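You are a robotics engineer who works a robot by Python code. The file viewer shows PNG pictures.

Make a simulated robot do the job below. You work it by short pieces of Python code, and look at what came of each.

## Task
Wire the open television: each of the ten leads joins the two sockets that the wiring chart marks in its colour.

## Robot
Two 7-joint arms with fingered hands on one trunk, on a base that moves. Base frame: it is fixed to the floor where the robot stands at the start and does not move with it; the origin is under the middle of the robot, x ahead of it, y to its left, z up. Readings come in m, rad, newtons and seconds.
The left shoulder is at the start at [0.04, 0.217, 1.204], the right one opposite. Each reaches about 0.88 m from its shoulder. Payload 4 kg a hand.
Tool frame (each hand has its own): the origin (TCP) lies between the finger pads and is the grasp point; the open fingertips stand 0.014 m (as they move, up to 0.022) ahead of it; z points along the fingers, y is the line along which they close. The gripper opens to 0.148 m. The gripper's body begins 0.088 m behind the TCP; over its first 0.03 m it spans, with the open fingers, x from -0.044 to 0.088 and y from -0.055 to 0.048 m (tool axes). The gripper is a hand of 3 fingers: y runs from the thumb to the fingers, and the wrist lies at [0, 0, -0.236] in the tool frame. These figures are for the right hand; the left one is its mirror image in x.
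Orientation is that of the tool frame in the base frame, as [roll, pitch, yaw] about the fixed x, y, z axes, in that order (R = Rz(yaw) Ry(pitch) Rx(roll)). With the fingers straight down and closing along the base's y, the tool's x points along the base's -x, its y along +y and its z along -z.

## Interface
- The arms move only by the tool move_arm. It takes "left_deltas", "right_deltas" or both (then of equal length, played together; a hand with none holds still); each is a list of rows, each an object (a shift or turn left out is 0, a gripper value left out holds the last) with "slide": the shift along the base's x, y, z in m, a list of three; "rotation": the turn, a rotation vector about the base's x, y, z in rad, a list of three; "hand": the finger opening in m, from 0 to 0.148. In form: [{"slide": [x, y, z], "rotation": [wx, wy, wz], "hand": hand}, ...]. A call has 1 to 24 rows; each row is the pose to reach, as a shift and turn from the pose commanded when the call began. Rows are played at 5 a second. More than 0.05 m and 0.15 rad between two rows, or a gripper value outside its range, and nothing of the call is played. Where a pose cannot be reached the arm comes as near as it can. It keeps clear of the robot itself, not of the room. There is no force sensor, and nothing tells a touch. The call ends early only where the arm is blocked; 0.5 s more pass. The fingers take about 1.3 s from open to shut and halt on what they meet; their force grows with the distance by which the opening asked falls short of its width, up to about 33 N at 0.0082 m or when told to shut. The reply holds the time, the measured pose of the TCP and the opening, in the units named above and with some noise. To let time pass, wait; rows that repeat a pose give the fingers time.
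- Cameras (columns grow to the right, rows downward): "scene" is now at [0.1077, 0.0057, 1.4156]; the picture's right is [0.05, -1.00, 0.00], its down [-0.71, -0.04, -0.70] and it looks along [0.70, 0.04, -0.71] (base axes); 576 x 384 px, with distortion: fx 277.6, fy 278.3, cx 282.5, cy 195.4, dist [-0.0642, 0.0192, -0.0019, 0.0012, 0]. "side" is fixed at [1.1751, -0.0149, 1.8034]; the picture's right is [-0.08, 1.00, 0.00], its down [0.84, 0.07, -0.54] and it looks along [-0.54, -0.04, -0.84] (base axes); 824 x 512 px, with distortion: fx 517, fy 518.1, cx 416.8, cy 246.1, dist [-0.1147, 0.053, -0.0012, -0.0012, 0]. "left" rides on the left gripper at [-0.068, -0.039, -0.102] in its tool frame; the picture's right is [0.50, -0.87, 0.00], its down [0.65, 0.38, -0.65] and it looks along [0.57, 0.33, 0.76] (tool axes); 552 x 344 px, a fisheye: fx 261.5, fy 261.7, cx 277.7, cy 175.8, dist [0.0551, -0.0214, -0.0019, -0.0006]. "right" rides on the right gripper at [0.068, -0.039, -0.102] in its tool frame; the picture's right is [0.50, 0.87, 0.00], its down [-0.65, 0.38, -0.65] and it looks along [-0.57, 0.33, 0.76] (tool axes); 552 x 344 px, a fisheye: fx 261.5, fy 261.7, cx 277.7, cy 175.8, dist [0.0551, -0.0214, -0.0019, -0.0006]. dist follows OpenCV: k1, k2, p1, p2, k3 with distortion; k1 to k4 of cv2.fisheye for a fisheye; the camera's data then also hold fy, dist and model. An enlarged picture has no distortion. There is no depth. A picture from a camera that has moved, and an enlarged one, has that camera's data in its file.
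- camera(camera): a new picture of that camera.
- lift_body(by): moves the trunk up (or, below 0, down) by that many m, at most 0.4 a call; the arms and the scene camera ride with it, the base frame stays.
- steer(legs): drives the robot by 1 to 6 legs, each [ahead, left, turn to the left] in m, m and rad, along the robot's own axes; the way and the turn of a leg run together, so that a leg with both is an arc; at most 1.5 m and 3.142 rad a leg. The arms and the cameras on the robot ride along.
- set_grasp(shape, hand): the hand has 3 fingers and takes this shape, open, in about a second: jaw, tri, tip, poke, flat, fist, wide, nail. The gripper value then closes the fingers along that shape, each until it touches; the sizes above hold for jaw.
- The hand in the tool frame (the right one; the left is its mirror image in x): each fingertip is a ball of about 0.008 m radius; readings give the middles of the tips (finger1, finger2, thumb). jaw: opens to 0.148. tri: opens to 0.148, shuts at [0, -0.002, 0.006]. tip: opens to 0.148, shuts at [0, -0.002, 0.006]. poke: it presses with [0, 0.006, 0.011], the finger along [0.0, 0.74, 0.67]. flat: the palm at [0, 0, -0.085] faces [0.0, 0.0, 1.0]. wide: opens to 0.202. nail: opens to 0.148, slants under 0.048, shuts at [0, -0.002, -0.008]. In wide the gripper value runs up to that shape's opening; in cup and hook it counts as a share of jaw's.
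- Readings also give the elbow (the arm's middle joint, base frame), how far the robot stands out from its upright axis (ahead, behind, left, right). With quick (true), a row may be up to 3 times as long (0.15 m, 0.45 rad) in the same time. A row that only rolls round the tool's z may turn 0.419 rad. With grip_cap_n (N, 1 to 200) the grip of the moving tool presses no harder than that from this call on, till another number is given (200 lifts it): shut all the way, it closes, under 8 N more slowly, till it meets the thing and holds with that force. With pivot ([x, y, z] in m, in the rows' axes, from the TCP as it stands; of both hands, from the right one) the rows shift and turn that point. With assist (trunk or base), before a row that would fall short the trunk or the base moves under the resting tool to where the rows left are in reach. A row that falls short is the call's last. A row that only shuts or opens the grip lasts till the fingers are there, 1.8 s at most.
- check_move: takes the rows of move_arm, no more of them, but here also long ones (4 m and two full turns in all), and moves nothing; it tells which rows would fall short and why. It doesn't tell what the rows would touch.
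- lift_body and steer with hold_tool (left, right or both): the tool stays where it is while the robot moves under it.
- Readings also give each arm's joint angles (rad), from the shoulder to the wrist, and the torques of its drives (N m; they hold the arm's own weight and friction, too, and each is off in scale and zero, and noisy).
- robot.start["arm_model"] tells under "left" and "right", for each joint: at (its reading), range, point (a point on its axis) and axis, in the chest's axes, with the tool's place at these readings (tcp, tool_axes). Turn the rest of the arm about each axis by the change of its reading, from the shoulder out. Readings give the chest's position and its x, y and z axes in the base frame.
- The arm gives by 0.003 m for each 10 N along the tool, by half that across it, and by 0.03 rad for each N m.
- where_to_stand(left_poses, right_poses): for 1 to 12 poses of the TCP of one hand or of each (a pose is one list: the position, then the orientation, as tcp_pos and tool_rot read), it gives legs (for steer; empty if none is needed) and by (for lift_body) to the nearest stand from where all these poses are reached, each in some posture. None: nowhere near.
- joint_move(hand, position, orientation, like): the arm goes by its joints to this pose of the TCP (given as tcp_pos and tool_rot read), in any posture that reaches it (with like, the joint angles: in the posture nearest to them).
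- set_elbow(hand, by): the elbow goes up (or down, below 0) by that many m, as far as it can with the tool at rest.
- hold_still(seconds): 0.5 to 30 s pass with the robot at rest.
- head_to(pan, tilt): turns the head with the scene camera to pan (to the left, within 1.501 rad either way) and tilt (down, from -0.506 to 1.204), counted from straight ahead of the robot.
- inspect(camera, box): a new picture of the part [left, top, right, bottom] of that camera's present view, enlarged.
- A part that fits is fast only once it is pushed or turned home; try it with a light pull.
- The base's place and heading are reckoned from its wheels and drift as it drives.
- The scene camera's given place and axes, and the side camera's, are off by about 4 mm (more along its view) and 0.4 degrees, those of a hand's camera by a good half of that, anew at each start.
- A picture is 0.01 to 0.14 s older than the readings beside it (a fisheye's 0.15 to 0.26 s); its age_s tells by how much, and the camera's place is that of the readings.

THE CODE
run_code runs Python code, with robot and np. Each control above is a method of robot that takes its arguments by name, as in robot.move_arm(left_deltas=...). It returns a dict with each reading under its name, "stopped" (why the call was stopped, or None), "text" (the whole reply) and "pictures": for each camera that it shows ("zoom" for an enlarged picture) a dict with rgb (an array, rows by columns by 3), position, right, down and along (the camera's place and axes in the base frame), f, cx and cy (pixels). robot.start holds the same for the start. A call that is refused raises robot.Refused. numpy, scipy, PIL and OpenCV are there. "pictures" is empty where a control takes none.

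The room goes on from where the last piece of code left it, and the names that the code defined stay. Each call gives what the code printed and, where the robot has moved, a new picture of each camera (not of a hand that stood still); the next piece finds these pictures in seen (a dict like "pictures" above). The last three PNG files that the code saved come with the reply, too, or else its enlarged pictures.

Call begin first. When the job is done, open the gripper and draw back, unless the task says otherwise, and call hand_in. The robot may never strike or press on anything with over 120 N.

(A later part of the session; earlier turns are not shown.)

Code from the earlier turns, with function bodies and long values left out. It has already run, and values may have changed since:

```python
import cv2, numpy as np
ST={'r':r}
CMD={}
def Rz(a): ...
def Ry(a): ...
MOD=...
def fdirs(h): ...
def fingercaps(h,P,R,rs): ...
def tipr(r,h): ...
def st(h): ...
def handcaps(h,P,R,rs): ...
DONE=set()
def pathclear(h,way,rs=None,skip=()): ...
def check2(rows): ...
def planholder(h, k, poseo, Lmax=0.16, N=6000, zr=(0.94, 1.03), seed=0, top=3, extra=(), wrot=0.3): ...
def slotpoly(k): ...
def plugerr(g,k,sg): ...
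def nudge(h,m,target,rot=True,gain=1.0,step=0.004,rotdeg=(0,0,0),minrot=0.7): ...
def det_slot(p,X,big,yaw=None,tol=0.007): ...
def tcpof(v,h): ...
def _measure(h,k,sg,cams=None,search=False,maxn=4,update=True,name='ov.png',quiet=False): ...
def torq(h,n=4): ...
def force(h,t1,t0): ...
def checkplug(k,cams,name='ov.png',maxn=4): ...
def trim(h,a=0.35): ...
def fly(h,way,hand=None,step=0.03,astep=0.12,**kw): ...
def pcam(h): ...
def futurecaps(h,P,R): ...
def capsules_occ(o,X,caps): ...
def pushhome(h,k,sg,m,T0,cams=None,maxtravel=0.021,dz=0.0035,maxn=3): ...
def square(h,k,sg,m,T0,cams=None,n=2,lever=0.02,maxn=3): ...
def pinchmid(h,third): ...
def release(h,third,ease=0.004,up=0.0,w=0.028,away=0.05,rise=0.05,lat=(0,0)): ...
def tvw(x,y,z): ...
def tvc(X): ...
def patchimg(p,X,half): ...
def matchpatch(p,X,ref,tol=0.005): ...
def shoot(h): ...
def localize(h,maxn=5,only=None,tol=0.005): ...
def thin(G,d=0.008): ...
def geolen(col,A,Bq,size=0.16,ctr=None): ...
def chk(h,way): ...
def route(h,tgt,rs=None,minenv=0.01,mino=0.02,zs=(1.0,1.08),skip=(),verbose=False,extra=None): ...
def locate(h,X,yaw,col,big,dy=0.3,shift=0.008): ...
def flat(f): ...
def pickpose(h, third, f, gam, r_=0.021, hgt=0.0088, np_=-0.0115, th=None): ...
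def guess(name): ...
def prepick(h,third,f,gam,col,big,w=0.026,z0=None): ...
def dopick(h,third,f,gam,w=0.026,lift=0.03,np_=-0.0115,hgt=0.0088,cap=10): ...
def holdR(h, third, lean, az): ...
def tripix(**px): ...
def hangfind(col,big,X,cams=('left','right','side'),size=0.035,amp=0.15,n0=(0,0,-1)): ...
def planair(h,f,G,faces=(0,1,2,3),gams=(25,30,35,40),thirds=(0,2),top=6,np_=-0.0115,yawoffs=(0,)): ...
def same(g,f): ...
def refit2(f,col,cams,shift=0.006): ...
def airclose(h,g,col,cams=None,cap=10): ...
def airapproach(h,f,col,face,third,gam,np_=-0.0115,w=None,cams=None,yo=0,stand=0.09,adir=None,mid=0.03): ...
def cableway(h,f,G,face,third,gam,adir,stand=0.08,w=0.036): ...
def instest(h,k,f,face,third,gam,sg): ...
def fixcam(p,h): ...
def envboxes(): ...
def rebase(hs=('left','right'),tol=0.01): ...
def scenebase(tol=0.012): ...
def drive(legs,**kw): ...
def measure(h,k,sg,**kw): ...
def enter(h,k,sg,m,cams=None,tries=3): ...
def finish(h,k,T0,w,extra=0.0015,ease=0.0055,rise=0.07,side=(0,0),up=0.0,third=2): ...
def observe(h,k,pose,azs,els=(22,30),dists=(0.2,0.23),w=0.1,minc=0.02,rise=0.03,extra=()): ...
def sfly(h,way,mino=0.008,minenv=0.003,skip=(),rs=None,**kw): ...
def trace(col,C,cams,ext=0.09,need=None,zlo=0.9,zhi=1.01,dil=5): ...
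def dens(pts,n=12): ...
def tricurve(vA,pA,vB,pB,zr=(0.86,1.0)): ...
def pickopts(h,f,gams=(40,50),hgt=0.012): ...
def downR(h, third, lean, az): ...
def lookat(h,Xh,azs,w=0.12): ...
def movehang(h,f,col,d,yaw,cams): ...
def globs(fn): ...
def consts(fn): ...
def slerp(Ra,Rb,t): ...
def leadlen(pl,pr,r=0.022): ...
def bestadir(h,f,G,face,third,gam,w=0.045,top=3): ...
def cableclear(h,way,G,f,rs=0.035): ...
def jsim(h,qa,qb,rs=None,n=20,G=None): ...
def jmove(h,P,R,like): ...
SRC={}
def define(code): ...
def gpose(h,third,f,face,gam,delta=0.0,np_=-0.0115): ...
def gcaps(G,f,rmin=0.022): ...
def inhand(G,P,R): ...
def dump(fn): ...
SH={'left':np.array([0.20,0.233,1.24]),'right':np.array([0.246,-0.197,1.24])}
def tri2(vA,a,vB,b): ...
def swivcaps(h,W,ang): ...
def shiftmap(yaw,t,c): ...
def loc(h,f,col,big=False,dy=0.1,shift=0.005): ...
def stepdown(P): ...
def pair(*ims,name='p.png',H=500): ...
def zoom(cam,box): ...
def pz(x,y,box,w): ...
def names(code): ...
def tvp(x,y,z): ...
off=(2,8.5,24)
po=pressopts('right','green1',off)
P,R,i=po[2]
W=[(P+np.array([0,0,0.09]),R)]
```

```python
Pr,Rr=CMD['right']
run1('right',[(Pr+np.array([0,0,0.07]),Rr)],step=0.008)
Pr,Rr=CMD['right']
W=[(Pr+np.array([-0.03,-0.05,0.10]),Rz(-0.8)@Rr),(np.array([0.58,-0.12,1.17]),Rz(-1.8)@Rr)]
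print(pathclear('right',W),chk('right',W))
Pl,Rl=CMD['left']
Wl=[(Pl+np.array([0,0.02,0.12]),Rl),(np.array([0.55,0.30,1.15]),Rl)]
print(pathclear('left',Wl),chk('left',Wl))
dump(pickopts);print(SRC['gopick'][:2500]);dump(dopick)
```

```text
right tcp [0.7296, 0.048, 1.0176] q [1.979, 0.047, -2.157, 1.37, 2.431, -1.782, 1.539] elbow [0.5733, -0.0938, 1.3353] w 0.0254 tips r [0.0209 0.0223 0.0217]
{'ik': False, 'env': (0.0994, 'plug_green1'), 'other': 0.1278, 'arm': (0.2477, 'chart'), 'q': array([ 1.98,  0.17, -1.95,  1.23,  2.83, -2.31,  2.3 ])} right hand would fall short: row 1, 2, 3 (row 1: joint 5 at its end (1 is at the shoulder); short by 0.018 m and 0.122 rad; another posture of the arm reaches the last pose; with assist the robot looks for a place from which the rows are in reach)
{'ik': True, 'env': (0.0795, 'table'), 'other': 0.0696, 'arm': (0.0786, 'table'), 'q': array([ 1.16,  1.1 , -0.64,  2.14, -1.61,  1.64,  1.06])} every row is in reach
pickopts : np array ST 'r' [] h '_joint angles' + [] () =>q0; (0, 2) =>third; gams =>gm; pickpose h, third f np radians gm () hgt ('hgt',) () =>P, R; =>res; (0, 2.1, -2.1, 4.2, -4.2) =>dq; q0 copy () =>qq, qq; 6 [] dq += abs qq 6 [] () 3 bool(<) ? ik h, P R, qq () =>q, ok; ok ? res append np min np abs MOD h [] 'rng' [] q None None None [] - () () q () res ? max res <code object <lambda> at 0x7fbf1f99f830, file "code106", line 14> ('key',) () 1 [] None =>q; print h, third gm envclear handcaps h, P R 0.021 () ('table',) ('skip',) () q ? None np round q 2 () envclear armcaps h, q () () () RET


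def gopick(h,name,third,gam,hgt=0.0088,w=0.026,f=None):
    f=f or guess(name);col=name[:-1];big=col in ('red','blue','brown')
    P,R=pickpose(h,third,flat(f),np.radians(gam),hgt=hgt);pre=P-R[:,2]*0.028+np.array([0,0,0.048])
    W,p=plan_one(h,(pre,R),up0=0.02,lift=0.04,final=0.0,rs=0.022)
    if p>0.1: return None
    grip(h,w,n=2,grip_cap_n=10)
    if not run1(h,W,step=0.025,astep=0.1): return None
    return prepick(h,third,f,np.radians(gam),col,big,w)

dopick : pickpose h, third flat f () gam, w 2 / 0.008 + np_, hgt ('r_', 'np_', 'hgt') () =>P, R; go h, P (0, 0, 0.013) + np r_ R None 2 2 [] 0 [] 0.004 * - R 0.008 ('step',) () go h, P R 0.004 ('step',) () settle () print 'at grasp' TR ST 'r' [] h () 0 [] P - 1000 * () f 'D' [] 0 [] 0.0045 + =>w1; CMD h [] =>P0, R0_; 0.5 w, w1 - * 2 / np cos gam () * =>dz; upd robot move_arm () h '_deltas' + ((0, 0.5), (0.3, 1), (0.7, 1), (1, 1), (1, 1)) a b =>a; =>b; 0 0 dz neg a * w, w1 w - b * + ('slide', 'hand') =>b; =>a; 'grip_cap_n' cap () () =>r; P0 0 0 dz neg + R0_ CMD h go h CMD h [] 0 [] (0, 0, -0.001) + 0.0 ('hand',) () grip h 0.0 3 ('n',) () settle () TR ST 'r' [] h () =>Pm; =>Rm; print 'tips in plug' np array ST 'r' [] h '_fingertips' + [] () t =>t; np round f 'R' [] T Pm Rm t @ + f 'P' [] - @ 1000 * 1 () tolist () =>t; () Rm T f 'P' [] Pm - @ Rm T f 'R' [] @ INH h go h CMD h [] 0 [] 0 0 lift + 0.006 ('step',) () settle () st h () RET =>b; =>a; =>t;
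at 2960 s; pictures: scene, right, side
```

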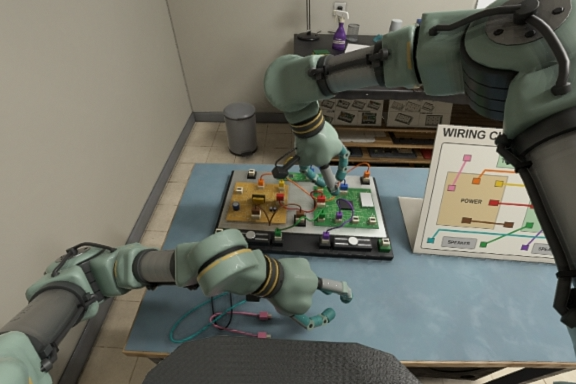

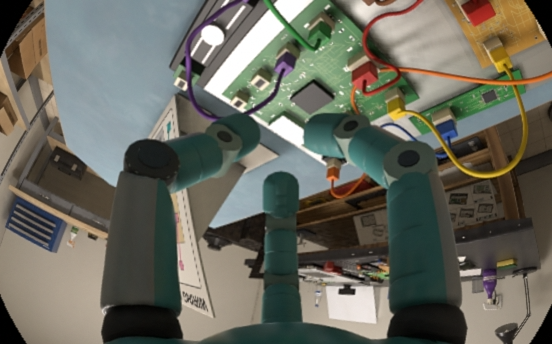

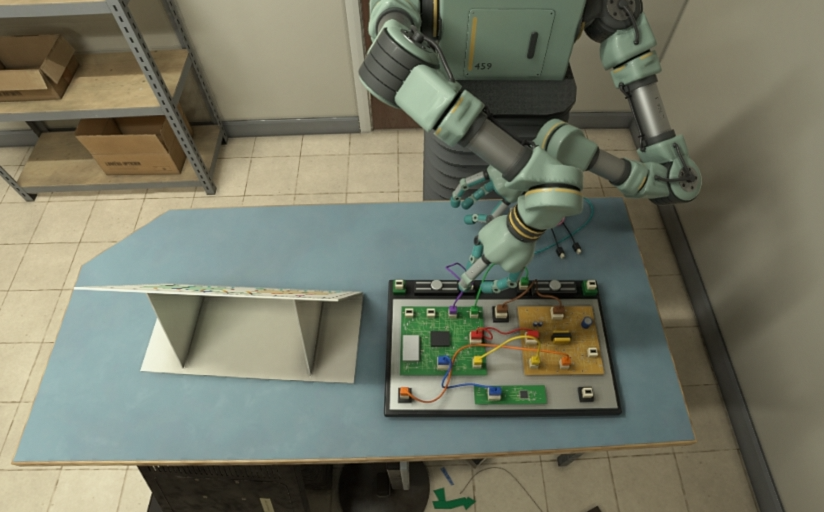

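```python
W=[(Pr+np.array([-0.02,-0.04,0.08]),Rz(0.7)@Rr),(np.array([0.58,-0.12,1.17]),Rz(1.8)@Rr)]
print(pathclear('right',W),chk('right',W))
if run1('right',W,step=0.02,astep=0.1):
    print(pathclear('left',Wl));run1('left',[(Pl+np.array([0,0.02,0.12]),Rl),(np.array([0.60,0.42,1.15]),Rl)],step=0.02)
pair(zrgb('side',[490,185,610,275]),zrgb('scene',[160,260,300,355]),H=600)
```

```text
{'ik': True, 'env': (0.0988, 'plug_green1'), 'other': 0.1038, 'arm': (0.2578, 'chart'), 'q': array([ 2.12,  1.08, -1.51,  2.32,  2.42, -1.85, -0.09])} every row is in reach
right tcp [0.5796, -0.1213, 1.1697] q [2.133, 1.082, -1.503, 2.325, 2.433, -1.854, -0.079] elbow [0.4266, -0.4236, 1.3125] w 0.0254 tips r [0.0209 0.0223 0.0217]
{'ik': True, 'env': (0.08, 'table'), 'other': 0.1517, 'arm': (0.0797, 'table'), 'q': array([ 1.16,  1.11, -0.64,  2.14, -1.6 ,  1.63,  1.05])}
left tcp [0.6013, 0.4203, 1.1506] q [1.232, 1.19, -0.731, 1.707, -1.595, 1.88, 0.508] elbow [0.3169, 0.6409, 1.1734] w 0.0301 tips r [0.0232 0.0224 0.0225]
at 3002 s; pictures: scene, right, left, side, p.png
```

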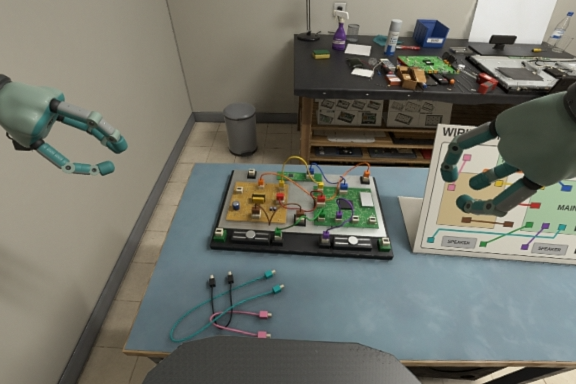

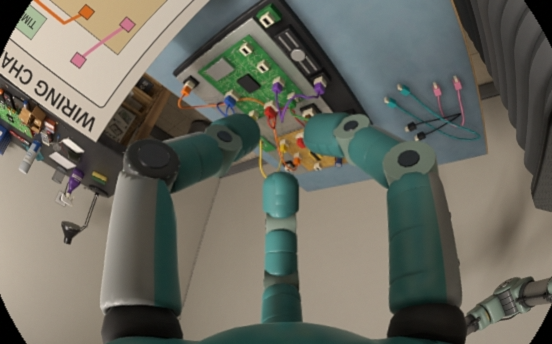

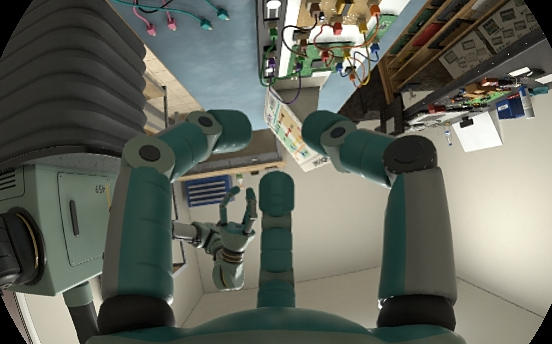

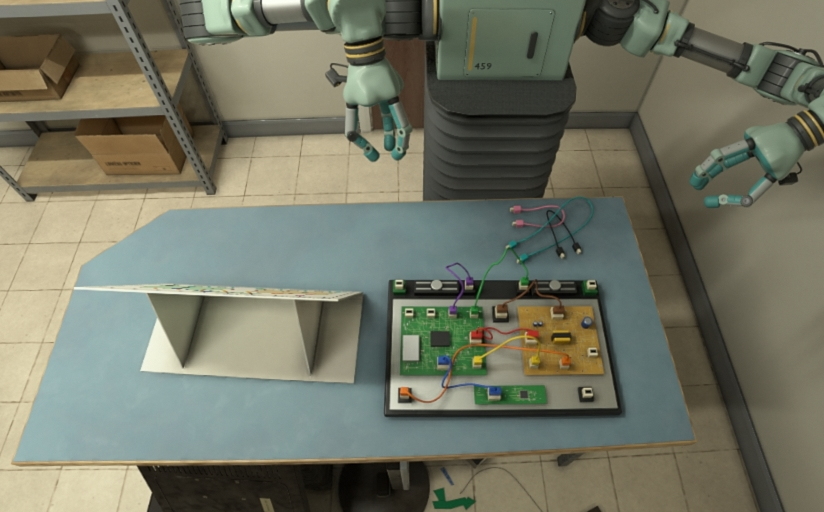

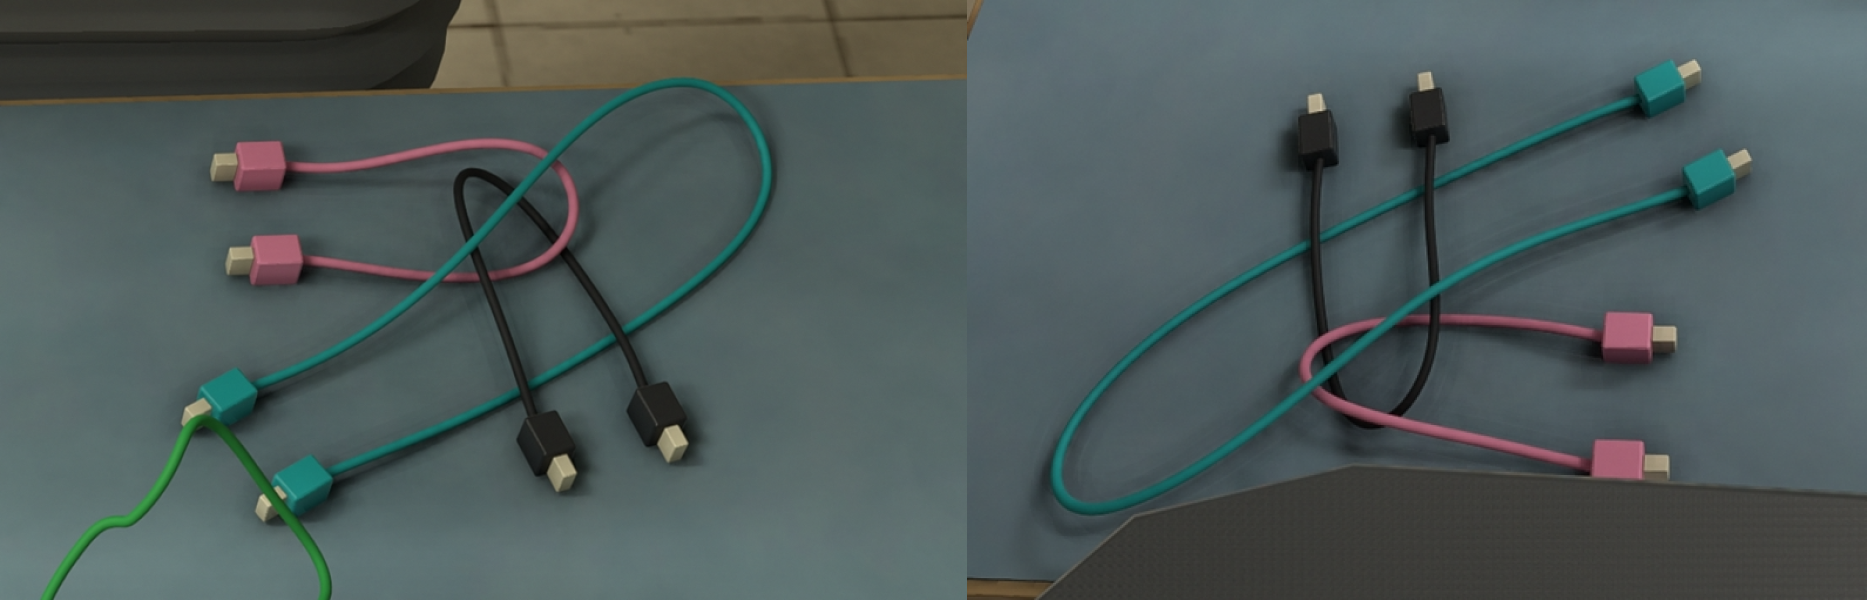

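```python
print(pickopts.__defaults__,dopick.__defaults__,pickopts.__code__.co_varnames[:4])
dump(pickpose)
for k in ('teal1','teal2'): sockopts(k,DONE,gams=(12,20,28,40,55))
for n in ('tealA','tealB'):
    for h in ('left','right'):
        print(n);pickopts(h,flat(guess(n)))
```

```text
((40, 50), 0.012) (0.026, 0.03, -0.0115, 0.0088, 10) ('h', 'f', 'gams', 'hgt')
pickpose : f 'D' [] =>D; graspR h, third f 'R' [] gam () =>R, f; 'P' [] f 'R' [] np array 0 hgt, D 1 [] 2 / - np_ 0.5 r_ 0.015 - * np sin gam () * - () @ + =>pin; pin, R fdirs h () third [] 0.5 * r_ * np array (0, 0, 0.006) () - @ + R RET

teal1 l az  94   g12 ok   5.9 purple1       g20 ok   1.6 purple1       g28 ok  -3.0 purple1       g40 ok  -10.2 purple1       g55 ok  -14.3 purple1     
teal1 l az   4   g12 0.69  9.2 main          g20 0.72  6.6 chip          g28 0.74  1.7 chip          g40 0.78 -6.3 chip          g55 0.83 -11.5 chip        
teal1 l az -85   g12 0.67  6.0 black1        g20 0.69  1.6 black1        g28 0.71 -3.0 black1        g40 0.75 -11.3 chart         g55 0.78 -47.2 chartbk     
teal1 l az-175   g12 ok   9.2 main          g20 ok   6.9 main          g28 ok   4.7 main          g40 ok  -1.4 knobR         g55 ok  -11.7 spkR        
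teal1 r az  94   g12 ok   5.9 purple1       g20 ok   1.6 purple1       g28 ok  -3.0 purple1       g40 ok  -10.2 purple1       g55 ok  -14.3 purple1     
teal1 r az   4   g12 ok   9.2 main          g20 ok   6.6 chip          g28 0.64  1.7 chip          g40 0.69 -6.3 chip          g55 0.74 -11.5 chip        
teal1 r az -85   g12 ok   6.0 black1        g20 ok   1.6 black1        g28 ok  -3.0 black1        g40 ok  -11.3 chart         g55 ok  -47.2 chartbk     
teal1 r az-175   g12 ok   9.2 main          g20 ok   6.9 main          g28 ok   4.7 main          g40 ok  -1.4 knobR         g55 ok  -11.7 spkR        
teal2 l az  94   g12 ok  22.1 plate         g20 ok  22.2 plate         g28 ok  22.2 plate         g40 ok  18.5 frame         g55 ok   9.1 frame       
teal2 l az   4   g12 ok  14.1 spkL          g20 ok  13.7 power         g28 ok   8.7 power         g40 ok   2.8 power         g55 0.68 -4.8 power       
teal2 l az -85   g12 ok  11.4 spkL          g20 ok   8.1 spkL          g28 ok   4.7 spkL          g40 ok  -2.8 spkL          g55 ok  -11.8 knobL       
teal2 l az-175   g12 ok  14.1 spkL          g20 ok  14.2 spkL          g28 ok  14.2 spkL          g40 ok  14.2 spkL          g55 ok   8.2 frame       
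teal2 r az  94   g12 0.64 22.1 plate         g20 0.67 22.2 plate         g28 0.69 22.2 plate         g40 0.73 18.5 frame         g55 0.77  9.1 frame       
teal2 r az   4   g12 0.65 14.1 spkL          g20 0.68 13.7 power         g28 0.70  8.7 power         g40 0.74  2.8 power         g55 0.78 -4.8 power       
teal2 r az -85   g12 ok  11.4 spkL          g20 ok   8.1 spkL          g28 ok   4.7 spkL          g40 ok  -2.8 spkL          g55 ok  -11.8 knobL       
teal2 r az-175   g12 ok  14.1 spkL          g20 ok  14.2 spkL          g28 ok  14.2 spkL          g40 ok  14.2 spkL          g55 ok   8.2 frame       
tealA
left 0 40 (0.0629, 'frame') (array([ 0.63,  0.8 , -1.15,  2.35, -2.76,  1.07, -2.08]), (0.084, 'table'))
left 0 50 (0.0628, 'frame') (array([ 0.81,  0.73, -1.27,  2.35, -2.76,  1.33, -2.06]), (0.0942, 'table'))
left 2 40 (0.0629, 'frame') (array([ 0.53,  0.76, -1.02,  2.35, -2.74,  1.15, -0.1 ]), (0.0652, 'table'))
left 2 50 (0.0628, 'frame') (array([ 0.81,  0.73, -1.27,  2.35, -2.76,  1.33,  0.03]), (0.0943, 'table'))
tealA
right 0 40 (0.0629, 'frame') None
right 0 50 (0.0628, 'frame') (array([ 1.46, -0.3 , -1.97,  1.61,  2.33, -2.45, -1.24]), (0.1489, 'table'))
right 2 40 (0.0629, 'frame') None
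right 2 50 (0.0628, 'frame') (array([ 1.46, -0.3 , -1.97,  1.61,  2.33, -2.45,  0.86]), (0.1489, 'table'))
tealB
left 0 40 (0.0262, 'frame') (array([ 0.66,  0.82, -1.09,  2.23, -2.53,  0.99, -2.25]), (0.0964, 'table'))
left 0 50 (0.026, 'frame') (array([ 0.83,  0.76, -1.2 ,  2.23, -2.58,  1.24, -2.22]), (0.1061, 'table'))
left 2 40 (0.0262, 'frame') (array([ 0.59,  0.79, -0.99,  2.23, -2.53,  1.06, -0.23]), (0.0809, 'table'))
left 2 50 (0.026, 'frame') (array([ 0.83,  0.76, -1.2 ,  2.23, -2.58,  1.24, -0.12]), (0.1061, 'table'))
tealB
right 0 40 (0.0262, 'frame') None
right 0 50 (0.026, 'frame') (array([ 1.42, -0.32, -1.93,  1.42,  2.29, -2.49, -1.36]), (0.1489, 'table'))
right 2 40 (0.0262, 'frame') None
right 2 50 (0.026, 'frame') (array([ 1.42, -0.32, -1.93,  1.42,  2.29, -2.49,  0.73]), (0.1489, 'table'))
at 3002 s; pictures: none, as the robot has not moved
```

```python
def src(k):
    s=SRC[k];i=s.find('def '+k+'(');j=s.find('\ndef ',i+5);print(s[i:j if j>0 else None])
for k in ['plan2','airgrab','heldfit','airclose']: src(k)
```

```text
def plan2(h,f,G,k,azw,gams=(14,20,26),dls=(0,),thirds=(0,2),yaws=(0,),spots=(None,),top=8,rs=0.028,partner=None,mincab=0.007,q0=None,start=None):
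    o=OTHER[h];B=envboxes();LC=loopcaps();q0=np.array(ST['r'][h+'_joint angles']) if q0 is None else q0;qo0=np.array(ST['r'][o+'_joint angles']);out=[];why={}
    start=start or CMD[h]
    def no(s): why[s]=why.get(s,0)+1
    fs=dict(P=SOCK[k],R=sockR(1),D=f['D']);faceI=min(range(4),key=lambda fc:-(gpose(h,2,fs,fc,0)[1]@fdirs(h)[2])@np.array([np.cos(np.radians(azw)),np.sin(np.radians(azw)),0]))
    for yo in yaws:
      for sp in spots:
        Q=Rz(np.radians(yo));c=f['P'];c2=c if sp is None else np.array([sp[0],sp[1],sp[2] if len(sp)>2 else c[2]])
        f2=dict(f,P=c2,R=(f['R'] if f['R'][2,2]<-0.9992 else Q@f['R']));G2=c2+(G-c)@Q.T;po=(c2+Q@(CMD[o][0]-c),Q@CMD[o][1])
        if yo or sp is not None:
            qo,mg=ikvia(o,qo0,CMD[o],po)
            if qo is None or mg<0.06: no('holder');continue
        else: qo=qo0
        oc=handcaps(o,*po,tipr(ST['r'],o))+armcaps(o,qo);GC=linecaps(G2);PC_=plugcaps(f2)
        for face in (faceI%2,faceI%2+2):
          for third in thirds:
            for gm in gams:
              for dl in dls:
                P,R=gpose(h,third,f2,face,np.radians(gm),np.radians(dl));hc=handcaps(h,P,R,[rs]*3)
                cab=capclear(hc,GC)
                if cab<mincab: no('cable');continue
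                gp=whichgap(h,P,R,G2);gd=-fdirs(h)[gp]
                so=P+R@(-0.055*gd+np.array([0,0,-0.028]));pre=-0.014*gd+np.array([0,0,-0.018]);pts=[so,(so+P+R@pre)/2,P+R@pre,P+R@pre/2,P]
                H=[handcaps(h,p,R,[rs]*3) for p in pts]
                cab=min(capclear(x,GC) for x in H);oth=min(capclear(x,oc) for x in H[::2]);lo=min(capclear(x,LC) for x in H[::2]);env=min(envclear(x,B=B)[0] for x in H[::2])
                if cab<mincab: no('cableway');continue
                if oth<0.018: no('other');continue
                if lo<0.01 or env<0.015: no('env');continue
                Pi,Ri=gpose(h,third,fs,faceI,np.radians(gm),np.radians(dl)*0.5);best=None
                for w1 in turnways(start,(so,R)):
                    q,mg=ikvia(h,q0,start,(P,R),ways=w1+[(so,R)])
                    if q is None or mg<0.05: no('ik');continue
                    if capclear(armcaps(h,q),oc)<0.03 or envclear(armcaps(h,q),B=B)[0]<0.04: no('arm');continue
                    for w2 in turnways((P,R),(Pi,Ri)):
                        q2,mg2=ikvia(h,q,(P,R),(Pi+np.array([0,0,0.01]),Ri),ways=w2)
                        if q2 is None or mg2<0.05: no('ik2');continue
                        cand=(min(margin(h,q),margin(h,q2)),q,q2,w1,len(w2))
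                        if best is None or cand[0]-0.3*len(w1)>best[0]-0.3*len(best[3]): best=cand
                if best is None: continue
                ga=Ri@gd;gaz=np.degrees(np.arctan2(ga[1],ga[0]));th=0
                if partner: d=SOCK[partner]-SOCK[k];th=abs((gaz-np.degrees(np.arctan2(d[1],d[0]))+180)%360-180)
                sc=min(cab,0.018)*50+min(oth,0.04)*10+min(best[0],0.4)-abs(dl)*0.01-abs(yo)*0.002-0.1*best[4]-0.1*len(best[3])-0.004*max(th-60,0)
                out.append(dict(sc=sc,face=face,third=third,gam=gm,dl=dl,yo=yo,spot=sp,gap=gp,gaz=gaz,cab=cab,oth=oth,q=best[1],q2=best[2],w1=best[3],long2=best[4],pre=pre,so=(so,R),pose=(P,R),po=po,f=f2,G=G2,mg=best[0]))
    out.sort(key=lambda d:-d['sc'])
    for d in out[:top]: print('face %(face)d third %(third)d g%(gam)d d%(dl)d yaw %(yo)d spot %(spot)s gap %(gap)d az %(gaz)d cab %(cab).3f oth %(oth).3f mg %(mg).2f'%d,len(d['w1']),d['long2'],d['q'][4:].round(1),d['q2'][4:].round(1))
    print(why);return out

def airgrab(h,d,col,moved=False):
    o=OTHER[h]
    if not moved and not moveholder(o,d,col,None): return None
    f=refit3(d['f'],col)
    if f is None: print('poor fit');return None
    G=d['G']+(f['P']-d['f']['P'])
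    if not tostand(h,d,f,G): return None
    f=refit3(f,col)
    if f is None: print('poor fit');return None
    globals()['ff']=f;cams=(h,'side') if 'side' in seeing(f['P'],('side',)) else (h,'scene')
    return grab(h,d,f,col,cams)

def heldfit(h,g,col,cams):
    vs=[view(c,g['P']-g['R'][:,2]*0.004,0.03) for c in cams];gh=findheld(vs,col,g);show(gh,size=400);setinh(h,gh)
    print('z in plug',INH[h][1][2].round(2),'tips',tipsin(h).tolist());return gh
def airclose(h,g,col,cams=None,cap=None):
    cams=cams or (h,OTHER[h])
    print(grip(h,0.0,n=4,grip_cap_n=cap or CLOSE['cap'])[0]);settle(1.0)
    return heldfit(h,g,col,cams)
at 3002 s; pictures: none, as the robot has not moved
```

```python
for k in ['swaplong','swing','blobpx','swivof','yawabout','planswap2','gpose','gapdir','whichgap']: src(k)
```

```text
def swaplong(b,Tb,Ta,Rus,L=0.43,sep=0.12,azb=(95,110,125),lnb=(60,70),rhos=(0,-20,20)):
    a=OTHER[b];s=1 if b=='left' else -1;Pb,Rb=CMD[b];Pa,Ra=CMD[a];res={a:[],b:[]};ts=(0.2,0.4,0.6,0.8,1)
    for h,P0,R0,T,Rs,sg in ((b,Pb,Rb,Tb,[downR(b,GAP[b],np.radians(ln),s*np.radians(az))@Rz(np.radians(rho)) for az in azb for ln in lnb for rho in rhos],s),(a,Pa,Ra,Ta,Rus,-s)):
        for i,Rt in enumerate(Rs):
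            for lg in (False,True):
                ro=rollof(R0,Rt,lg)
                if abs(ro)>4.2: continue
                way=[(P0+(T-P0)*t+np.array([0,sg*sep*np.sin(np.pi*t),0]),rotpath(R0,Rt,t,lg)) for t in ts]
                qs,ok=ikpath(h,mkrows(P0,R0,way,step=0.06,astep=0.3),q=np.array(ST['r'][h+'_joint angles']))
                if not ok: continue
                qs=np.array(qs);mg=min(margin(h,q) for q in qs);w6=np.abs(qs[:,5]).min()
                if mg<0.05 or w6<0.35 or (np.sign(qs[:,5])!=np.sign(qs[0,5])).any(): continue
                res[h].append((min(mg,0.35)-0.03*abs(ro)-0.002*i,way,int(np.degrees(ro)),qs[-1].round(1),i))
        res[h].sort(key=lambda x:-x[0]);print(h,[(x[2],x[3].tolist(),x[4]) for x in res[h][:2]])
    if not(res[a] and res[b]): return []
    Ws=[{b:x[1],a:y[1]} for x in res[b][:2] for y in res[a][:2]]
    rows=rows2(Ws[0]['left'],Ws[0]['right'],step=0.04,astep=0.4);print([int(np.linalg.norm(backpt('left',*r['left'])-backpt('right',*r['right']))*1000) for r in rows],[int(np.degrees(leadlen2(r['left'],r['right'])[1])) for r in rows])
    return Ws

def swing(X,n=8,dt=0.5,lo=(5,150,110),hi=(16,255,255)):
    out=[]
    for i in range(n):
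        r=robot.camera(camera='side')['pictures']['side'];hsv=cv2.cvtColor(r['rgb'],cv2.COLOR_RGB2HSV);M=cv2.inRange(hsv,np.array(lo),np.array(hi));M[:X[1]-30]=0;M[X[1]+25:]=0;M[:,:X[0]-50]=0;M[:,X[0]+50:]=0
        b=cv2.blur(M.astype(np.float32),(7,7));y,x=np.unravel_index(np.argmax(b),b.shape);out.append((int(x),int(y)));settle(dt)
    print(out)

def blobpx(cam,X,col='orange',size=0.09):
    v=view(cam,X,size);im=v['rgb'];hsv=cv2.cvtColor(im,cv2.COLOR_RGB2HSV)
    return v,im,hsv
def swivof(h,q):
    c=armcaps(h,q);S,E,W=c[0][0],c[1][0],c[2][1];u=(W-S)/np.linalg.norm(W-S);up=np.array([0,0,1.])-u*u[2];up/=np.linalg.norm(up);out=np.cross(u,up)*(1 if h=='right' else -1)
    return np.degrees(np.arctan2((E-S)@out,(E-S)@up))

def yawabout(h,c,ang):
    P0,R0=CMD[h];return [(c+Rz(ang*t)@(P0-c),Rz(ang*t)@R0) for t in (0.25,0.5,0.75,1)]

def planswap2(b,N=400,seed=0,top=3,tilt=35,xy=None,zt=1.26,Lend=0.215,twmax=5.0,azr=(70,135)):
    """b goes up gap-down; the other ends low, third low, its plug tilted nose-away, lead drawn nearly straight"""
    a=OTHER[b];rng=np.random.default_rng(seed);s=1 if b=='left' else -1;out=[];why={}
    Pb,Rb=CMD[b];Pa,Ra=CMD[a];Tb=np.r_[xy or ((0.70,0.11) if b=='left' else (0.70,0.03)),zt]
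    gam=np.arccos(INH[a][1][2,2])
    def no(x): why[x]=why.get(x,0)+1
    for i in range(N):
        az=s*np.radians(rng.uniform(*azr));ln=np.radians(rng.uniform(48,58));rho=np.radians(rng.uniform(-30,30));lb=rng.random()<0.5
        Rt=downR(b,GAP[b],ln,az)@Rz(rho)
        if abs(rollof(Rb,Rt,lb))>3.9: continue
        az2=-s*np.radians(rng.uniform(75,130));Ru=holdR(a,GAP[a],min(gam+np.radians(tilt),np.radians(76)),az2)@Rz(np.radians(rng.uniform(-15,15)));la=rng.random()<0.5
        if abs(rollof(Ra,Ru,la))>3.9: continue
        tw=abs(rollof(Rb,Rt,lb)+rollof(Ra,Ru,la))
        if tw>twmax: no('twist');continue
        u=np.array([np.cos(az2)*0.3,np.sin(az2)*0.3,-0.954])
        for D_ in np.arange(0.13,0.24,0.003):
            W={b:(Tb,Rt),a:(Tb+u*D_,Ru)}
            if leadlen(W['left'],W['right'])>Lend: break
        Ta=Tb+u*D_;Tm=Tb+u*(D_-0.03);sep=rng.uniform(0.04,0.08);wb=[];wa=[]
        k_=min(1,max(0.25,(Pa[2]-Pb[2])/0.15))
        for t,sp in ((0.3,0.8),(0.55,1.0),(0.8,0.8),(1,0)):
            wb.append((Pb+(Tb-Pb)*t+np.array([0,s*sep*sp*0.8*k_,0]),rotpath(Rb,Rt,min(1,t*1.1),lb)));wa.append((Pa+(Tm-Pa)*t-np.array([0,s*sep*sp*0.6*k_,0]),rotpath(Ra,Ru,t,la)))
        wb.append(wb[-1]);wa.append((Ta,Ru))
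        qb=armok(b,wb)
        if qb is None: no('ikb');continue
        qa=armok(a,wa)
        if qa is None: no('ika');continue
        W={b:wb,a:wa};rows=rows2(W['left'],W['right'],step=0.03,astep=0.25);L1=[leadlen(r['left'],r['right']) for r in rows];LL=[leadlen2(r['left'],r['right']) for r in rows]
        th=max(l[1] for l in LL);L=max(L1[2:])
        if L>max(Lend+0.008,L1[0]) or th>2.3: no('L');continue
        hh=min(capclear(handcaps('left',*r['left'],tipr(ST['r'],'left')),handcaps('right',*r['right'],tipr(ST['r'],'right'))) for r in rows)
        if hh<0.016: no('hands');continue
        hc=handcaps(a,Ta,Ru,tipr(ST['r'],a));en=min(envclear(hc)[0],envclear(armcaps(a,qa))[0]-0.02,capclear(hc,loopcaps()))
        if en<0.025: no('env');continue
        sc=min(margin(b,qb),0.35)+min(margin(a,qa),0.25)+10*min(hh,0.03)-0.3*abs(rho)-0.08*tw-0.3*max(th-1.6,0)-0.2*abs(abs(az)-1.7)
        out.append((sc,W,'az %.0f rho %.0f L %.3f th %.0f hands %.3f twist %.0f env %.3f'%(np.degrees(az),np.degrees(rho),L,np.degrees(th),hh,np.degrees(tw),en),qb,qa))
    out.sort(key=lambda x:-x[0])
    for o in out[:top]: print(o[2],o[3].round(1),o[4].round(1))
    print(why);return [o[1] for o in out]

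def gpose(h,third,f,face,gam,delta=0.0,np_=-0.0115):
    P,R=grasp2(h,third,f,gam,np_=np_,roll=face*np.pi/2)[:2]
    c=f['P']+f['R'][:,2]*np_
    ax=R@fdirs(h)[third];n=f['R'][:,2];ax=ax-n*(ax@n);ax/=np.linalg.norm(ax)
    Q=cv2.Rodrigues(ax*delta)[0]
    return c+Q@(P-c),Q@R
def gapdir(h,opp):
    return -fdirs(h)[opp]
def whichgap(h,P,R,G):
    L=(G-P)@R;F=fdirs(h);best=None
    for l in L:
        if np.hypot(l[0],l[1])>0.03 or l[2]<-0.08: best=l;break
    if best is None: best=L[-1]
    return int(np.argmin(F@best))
at 3002 s; pictures: none, as the robot has not moved
```

```python
g=gopick('left','tealA',0,48)
print(None if g is None else (g['P'].round(4),g['R'][:,2].round(2),g['inl'],g['n']))
```

```text
left roll -143 penalty 3.25 {'other': 0.265, 'loops': 0.076, 'env': 0.069, 'ik': 'no'} 199
None
at 3002 s; pictures: none, as the robot has not moved
```

```python
print(MOD['left']['rng'].round(2).tolist())
for n in ('tealA','tealB'):
  f=guess(n)
  for h in ('left','right'):
    for gam in (40,48,55):
        P,R=pickpose(h,0,flat(f),np.radians(gam),hgt=0.0088);s=''
        for pp in (P,P-R[:,2]*0.028+np.array([0,0,0.048]),P-R[:,2]*0.028+np.array([0,0,0.09])):
            S=[q for q in iksols(h,pp,R,False) if np.sign(q[5])==(1 if h=='left' else -1)]
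            s+=' | '+(str(S[0].round(1))+' %.2f'%margin(h,S[0]) if S else 'none')
        print(n,h,gam,s)
```

```text
[[-1.15, 2.97], [-0.4, 2.57], [-2.57, 2.57], [0.03, 2.51], [-2.86, 2.86], [-2.86, 2.86], [-3.0, 3.0]]
tealA left 40  | [ 0.5  0.7 -0.9  2.3 -2.7  1.2 -2.3] 0.12 | none | none
tealA left 48  | [ 0.1 -0.2 -0.   2.3  2.5  2.7  2.3] 0.14 | none | none
tealA left 55  | [ 1.2  0.7 -1.7  2.3 -2.7  1.2 -1.8] 0.14 | [ 1.5  0.7 -1.9  2.5 -2.6  1.1 -1.6] 0.06 | [ 1.   0.7 -1.1  2.5 -2.6  1.8 -2.1] 0.03
tealA right 40  | none | none | none
tealA right 48  | [ 1.4 -0.3 -1.9  1.6  2.5 -2.8 -1. ] 0.06 | [ 1.5 -0.3 -1.9  1.6  2.7 -2.7 -1. ] 0.06 | [ 1.7 -0.3 -1.8  1.7  2.8 -2.7 -1. ] 0.07
tealA right 55  | [ 1.3 -0.2 -1.8  1.7  2.4 -2.8 -1. ] 0.09 | [ 1.5 -0.2 -1.8  1.7  2.6 -2.7 -1. ] 0.14 | [ 1.6 -0.2 -1.7  1.7  2.7 -2.7 -1. ] 0.15
tealB left 40  | [ 0.5  0.7 -0.9  2.2 -2.5  1.1 -2.4] 0.29 | [ 1.2  1.  -1.6  2.4 -2.5  0.8 -1.8] 0.15 | [ 0.7  0.8 -0.8  2.4 -2.4  1.3 -2.3] 0.10
tealB left 48  | [ 1.2  0.8 -1.7  2.2 -2.6  0.9 -1.8] 0.27 | [ 1.5  0.9 -1.9  2.4 -2.5  0.8 -1.7] 0.16 | [ 1.9  0.8 -2.2  2.4 -2.4  0.6 -1.4] 0.12
tealB left 55  | [ 1.4  0.7 -1.9  2.2 -2.5  0.9 -1.7] 0.30 | [ 1.9  0.7 -2.2  2.3 -2.4  0.7 -1.4] 0.19 | [ 1.6  0.8 -1.8  2.4 -2.2  1.  -1.8] 0.16
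tealB right 40  | none | none | none
tealB right 48  | [ 1.5 -0.4 -2.   1.4  2.3 -2.3 -1.5] 0.03 | [ 1.5 -0.4 -1.8  1.4  2.6 -2.8 -1.1] 0.04 | [ 1.6 -0.4 -1.8  1.5  2.7 -2.8 -1.1] 0.04
tealB right 55  | [ 1.6 -0.4 -2.1  1.5  2.2 -1.9 -1.7] 0.05 | [ 1.5 -0.3 -1.7  1.5  2.6 -2.8 -1.1] 0.08 | [ 1.6 -0.3 -1.7  1.5  2.7 -2.8 -1.1] 0.10
at 3002 s; pictures: none, as the robot has not moved
```

```python
def picktest(n,hs=('left','right'),gams=(44,),third=0):
    f=guess(n)
    for h in hs:
        for gam in gams:
            P,R=pickpose(h,third,flat(f),np.radians(gam),hgt=0.0088);s=''
            for pp in (P,P-R[:,2]*0.028+np.array([0,0,0.048]),P-R[:,2]*0.028+np.array([0,0,0.09])):
                S=[q for q in iksols(h,pp,R,False) if np.sign(q[5])==(1 if h=='left' else -1)]
                s+=' | '+(str(S[0].round(1))+' %.2f'%margin(h,S[0]) if S else 'none')
            print(n,h,gam,s)
for kw in (dict(dz=0.12),dict(dz=0.2),dict(ahead=-0.12),dict(turn=0.35)):
    print(kw)
    with standat(**kw):
        picktest('tealA',('left',));picktest('pinkA',('left',));picktest('blackA',('left','right'))
```

```text
{'dz': 0.12}
tealA left 44  | [ 0.3  0.6 -1.   2.  -2.7  1.  -2.5] 0.12 | [ 0.4  0.7 -0.9  2.3 -2.7  1.1 -2.4] 0.12 | [ 0.  -0.2  0.1  2.4  2.7  2.6  2.3] 0.14
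pinkA left 44  | [ 0.8  0.9 -1.8  2.1 -2.7  0.5 -2.1] 0.21 | [ 0.3  0.9 -0.9  2.3 -2.4  1.1 -2.8] 0.17 | [ 0.3  0.9 -0.9  2.4 -2.4  1.2 -2.7] 0.07
blackA left 44  | [-0.2  0.2 -0.6  2.2  2.3  1.5 -1.9] 0.34 | [ 0.6  0.6 -1.5  2.4  2.1  2.3 -1.5] 0.10 | none
blackA right 44  | [ 0.3 -0.1 -1.2  1.7  0.1 -1.9  2.8] 0.23 | [ 1.  -0.1 -1.9  1.9  1.2 -2.5 -2.4] 0.25 | [ 1.1 -0.2 -1.9  2.   1.4 -2.6 -2.2] 0.21
{'dz': 0.2}
tealA left 44  | [ 0.2  0.6 -0.9  1.8 -2.6  0.8 -2.6] 0.24 | [ 0.2  0.7 -0.9  2.  -2.7  0.9 -2.5] 0.17 | [ 0.3  0.7 -0.9  2.2 -2.7  1.  -2.4] 0.13
pinkA left 44  | [-0.1  0.5 -0.6  1.9 -2.4  1.2  2.8] 0.17 | [ 0.9  0.9 -1.9  2.1 -2.7  0.4 -2.1] 0.19 | [ 0.9  0.9 -1.8  2.2 -2.6  0.5 -2.2] 0.26
blackA left 44  | [ 0.3  0.5 -1.4  1.9  2.3  1.6 -1. ] 0.59 | [-0.2  0.3 -0.6  2.2  2.3  1.5 -1.8] 0.34 | [-0.2  0.1 -0.5  2.3  2.2  1.6 -2. ] 0.21
blackA right 44  | [-0.  -0.3 -0.9  1.4 -0.5 -1.3  2.4] 0.14 | [ 0.2 -0.1 -1.2  1.7 -0.  -1.8  2.7] 0.26 | [ 0.2 -0.1 -1.2  1.8  0.1 -2.   2.8] 0.23
{'ahead': -0.12}
tealA left 44  | [ 1.4  0.7 -1.9  1.9 -2.4  0.5 -1.7] 0.44 | [ 0.8  0.7 -0.9  2.1 -2.4  1.3 -2.5] 0.44 | [ 0.9  0.7 -0.9  2.1 -2.4  1.4 -2.4] 0.41
pinkA left 44  | [ 1.1  0.9 -1.5  2.1 -2.   0.8 -2.6] 0.39 | [ 1.5  0.9 -1.9  2.2 -1.8  0.6 -2.5] 0.32 | [ 1.3  1.  -1.4  2.2 -1.8  0.9 -2.6] 0.29
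blackA left 44  | [ 0.5  0.4 -0.8  2.2  2.4  2.1 -1.9] 0.36 | [ 0.6  0.4 -0.9  2.3  2.2  2.5 -2.1] 0.19 | [ 0.8  0.4 -0.9  2.4  2.2  2.8 -2.2] 0.09
blackA right 44  | [ 0.4 -0.3 -0.8  1.6  0.1 -1.9  2.3] 0.06 | [ 1.5 -0.1 -1.8  1.8  1.3 -2.  -2.6] 0.28 | [ 1.5 -0.1 -1.7  1.8  1.4 -2.1 -2.6] 0.30
{'turn': 0.35}
tealA left 44  | [ 1.2  0.4 -1.7  2.1 -2.5  0.8 -1.9] 0.34 | [ 1.5  0.5 -1.9  2.2 -2.5  0.7 -1.6] 0.28 | [ 1.   0.4 -1.1  2.3 -2.5  1.5 -2.4] 0.24
pinkA left 44  | [ 1.1  0.6 -1.7  2.2 -2.2  0.9 -2.5] 0.28 | [ 1.6  0.6 -2.   2.3 -2.   0.5 -2.3] 0.17 | [ 1.6  0.6 -1.9  2.4 -1.9  0.6 -2.3] 0.13
blackA left 44  | [ 1.1  0.3 -1.8  2.3  2.6  2.1 -1.2] 0.22 | [ 1.   0.3 -1.5  2.5  2.3  2.6 -1.7] 0.05 | none
blackA right 44  | [ 1.6 -0.1 -2.2  2.1  1.6 -2.1 -1.8] 0.26 | [ 1.9 -0.3 -2.3  2.3  1.7 -1.8 -1.7] 0.10 | [ 1.8 -0.1 -2.   2.3  1.9 -2.2 -1.7] 0.22
at 3002 s; pictures: none, as the robot has not moved
```

```python
dump(drive);dump(rebase)
drive([[-0.10,0,0]]);setsh();print(ST['r']['robot x, y, heading'],SH)
st('left');st('right')
```

```text
drive : upd robot steer () 'legs' legs kw () () =>r; print r 'stopped' [] problems r () r 'robot x, y, heading' [] r 'chest position' [] () resync 'left' () resync 'right' () r RET

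rebase : =>A; =>Bq; hs =>h; localize h 5 tol ('tol',) () =>L; print h, L 'ks' [] round L 'rms' [] 3 () L 'x' [] 1000 * () len L 'ks' [] () 3 bool(>=) ? L 'rms' [] 0.12 bool(<) ? L 'ks' [] =>k; isinstance k str () ? SOCK k [] tvw k 883.2 () () =>X, A; append X () Bq append L 'dR' [] T X, L 'c' [] - L 't' [] - @ L 'c' [] + () A ? print 'no fix' () RET np array A () =>A; np array Bq () =>Bq, A; mean 0 () =>c, Bq; mean 0 () c - =>t; 0 t 2 A, c - =>a, Bq; Bq mean 0 () - =>b; np sum a None None 0 [] b None None 1 [] * a None None 1 [] b None None 0 [] * - () np sum a None None None 2 [] 2 ** () / =>yaw; print 'map shift' t 1000 * yaw 1000 * () shiftmap yaw, t c () RET

None [] [0.0727, 0.0713, 0.091] [0.0798, 0.0703, 1.204]
[0.0726, 0.0712, 0.091] {'left': array([0.0937, 0.2889, 1.2043]), 'right': array([ 0.1332, -0.1424,  1.2041])}
left tcp [0.5016, 0.4112, 1.151] q [1.232, 1.19, -0.731, 1.709, -1.595, 1.88, 0.508] elbow [0.2158, 0.633, 1.1741] w 0.0301 tips r [0.0232 0.0224 0.0225]
right tcp [0.4808, -0.1276, 1.1697] q [2.136, 1.08, -1.503, 2.32, 2.438, -1.857, -0.079] elbow [0.3278, -0.4311, 1.3121] w 0.0254 tips r [0.0209 0.0223 0.0217]
at 3006 s; pictures: scene, right, left, side
```

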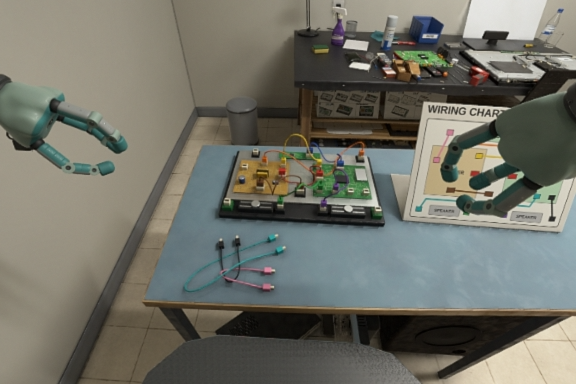

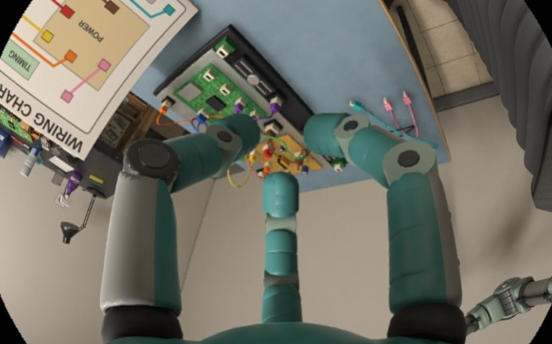

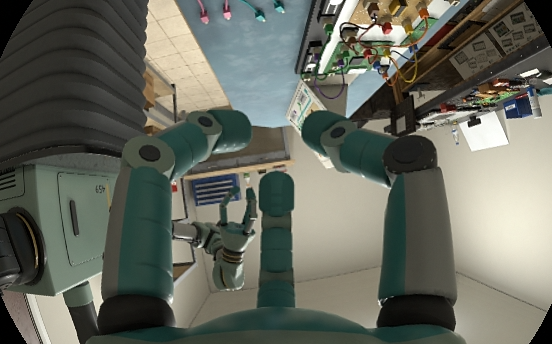

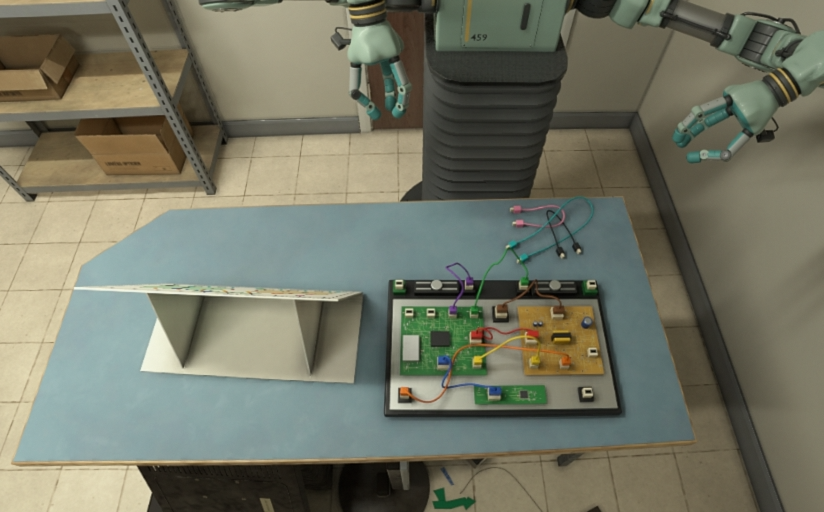

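```python
Pr,Rr=CMD['right']
W=[(np.array([0.66,0.04,1.08]),Rr)]
print(pathclear('right',W),lclear('right',W))
run1('right',W,step=0.02)
rebase(hs=('right',),tol=0.015);rebase(hs=('right',),tol=0.015)
```

```text
{'ik': True, 'env': (0.1469, 'plug_purple2'), 'other': 0.3315, 'arm': (0.2826, 'chart'), 'q': array([ 1.74,  0.5 , -1.52,  1.69,  1.96, -1.67, -0.24])} 0.088
right tcp [0.6609, 0.0396, 1.0788] q [1.747, 0.52, -1.525, 1.719, 1.958, -1.665, -0.23] elbow [0.4728, -0.2667, 1.2632] w 0.0254 tips r [0.0209 0.0223 0.0217]
right [(88, -65), (147, -130), (58, 56), (140, -68), (90, -40)] 0.022 [ 0.706  -0.587   1.3331 -0.4751  0.0181  0.2644]
map shift [-0.6971  0.6505  0.    ] -0.26432217478732795
right [(88, -65), (147, -130), (58, 56), (140, -68), (90, -40)] 0.024 [-0.0095  0.605   1.4376 -2.2964  0.2763 -1.2452]
map shift [ 0.0393 -0.0112  0.    ] 1.2464124367124798
at 3019 s; pictures: scene, right, side, 6977_zoom.png, 6978_zoom.png, 6979_zoom.png
```

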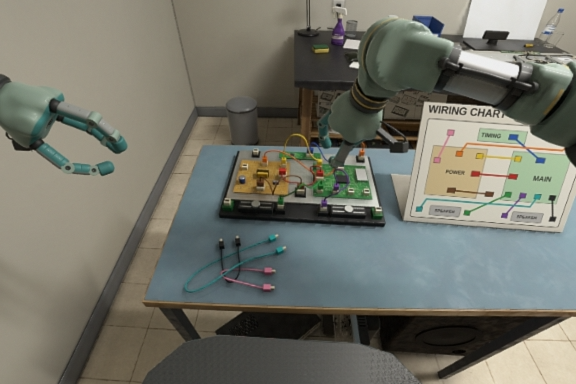

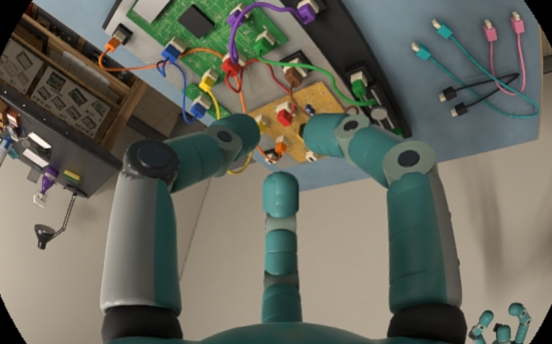

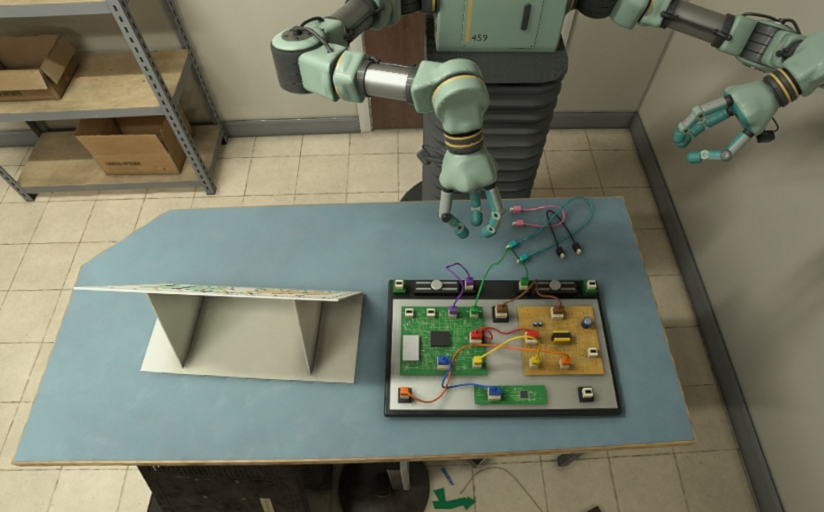

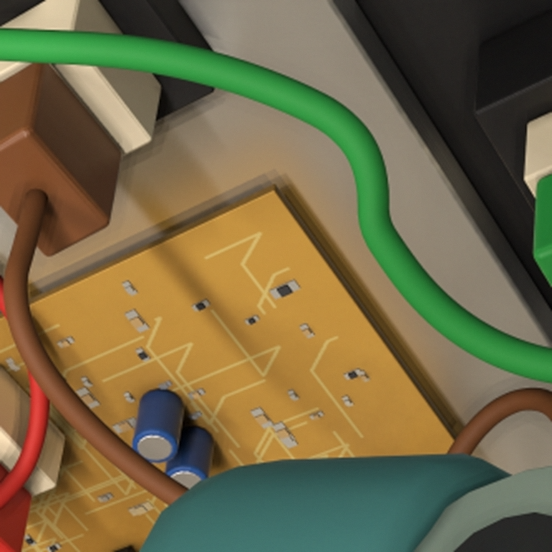

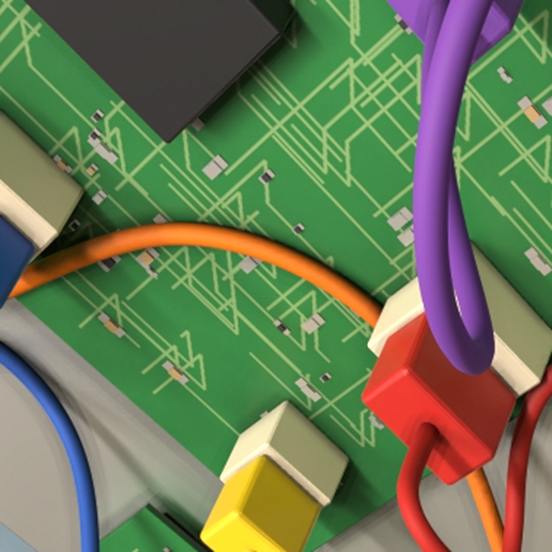

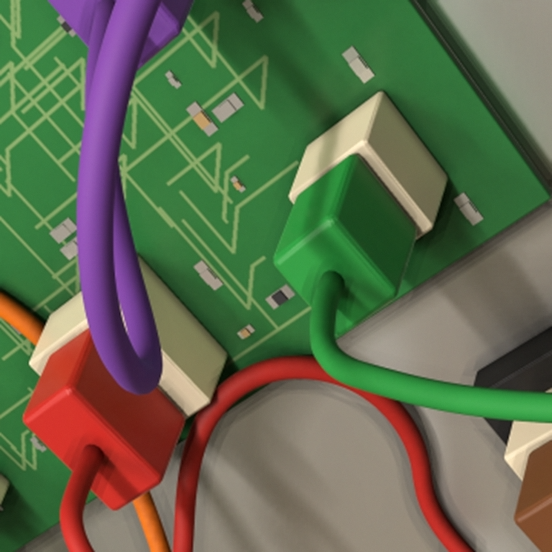

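```python
run1('right',[(np.array([0.60,-0.07,1.09]),Rr)],step=0.025)
g=gopick('left','tealA',0,46)
print(None if g is None else (g['P'].round(4),g['R'][:,2].round(2),g['inl'],g['n']))
```

```text
right tcp [0.6001, -0.0711, 1.0892] q [1.801, 0.853, -1.52, 2.037, 2.039, -1.702, -0.232] elbow [0.4136, -0.3698, 1.2664] w 0.0254 tips r [0.0209 0.0223 0.0217]
left roll 216 penalty 0.00 {'other': 0.198, 'loops': 0.077, 'env': 0.068, 'mg': 0.33, 'q': array([ 1.1,  0.8, -1.3,  2.2, -2.4,  1.1, -2.2]), 'arms': 0.303, 'armenv': 0.166} 0
left tcp [0.5336, 0.1622, 0.9379] q [1.089, 0.791, -1.288, 2.175, -2.375, 1.11, -2.136] elbow [0.3203, 0.5554, 1.0821] w 0.0262 tips r [0.0201 0.0206 0.0207]
route 1 {'ik': True, 'env': (0.0681, 'table'), 'other': 0.2154, 'arm': (0.1696, 'table'), 'q': array([ 1.09,  0.79, -1.29,  2.15, -2.35,  1.1 , -2.16])}
left tcp [0.5341, 0.1611, 0.8974] q [1.009, 0.782, -1.314, 2.124, -2.423, 1.035, -2.15] elbow [0.3105, 0.5444, 1.0623] w 0.0262 tips r [0.0201 0.0206 0.0207]
P [0.5495 0.1331 0.8565] n [ 0.5756 -0.8177  0.0058] w [-0.0078  0.0015  1.    ] inl 79/80 rms 0.034
vs first fix [-0.984  -3.7251 -0.3177]
(array([0.5495, 0.1331, 0.8565]), array([ 0.58, -0.82,  0.01]), 79, 80)
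at 3064 s; pictures: scene, right, left, side, ov.png
```

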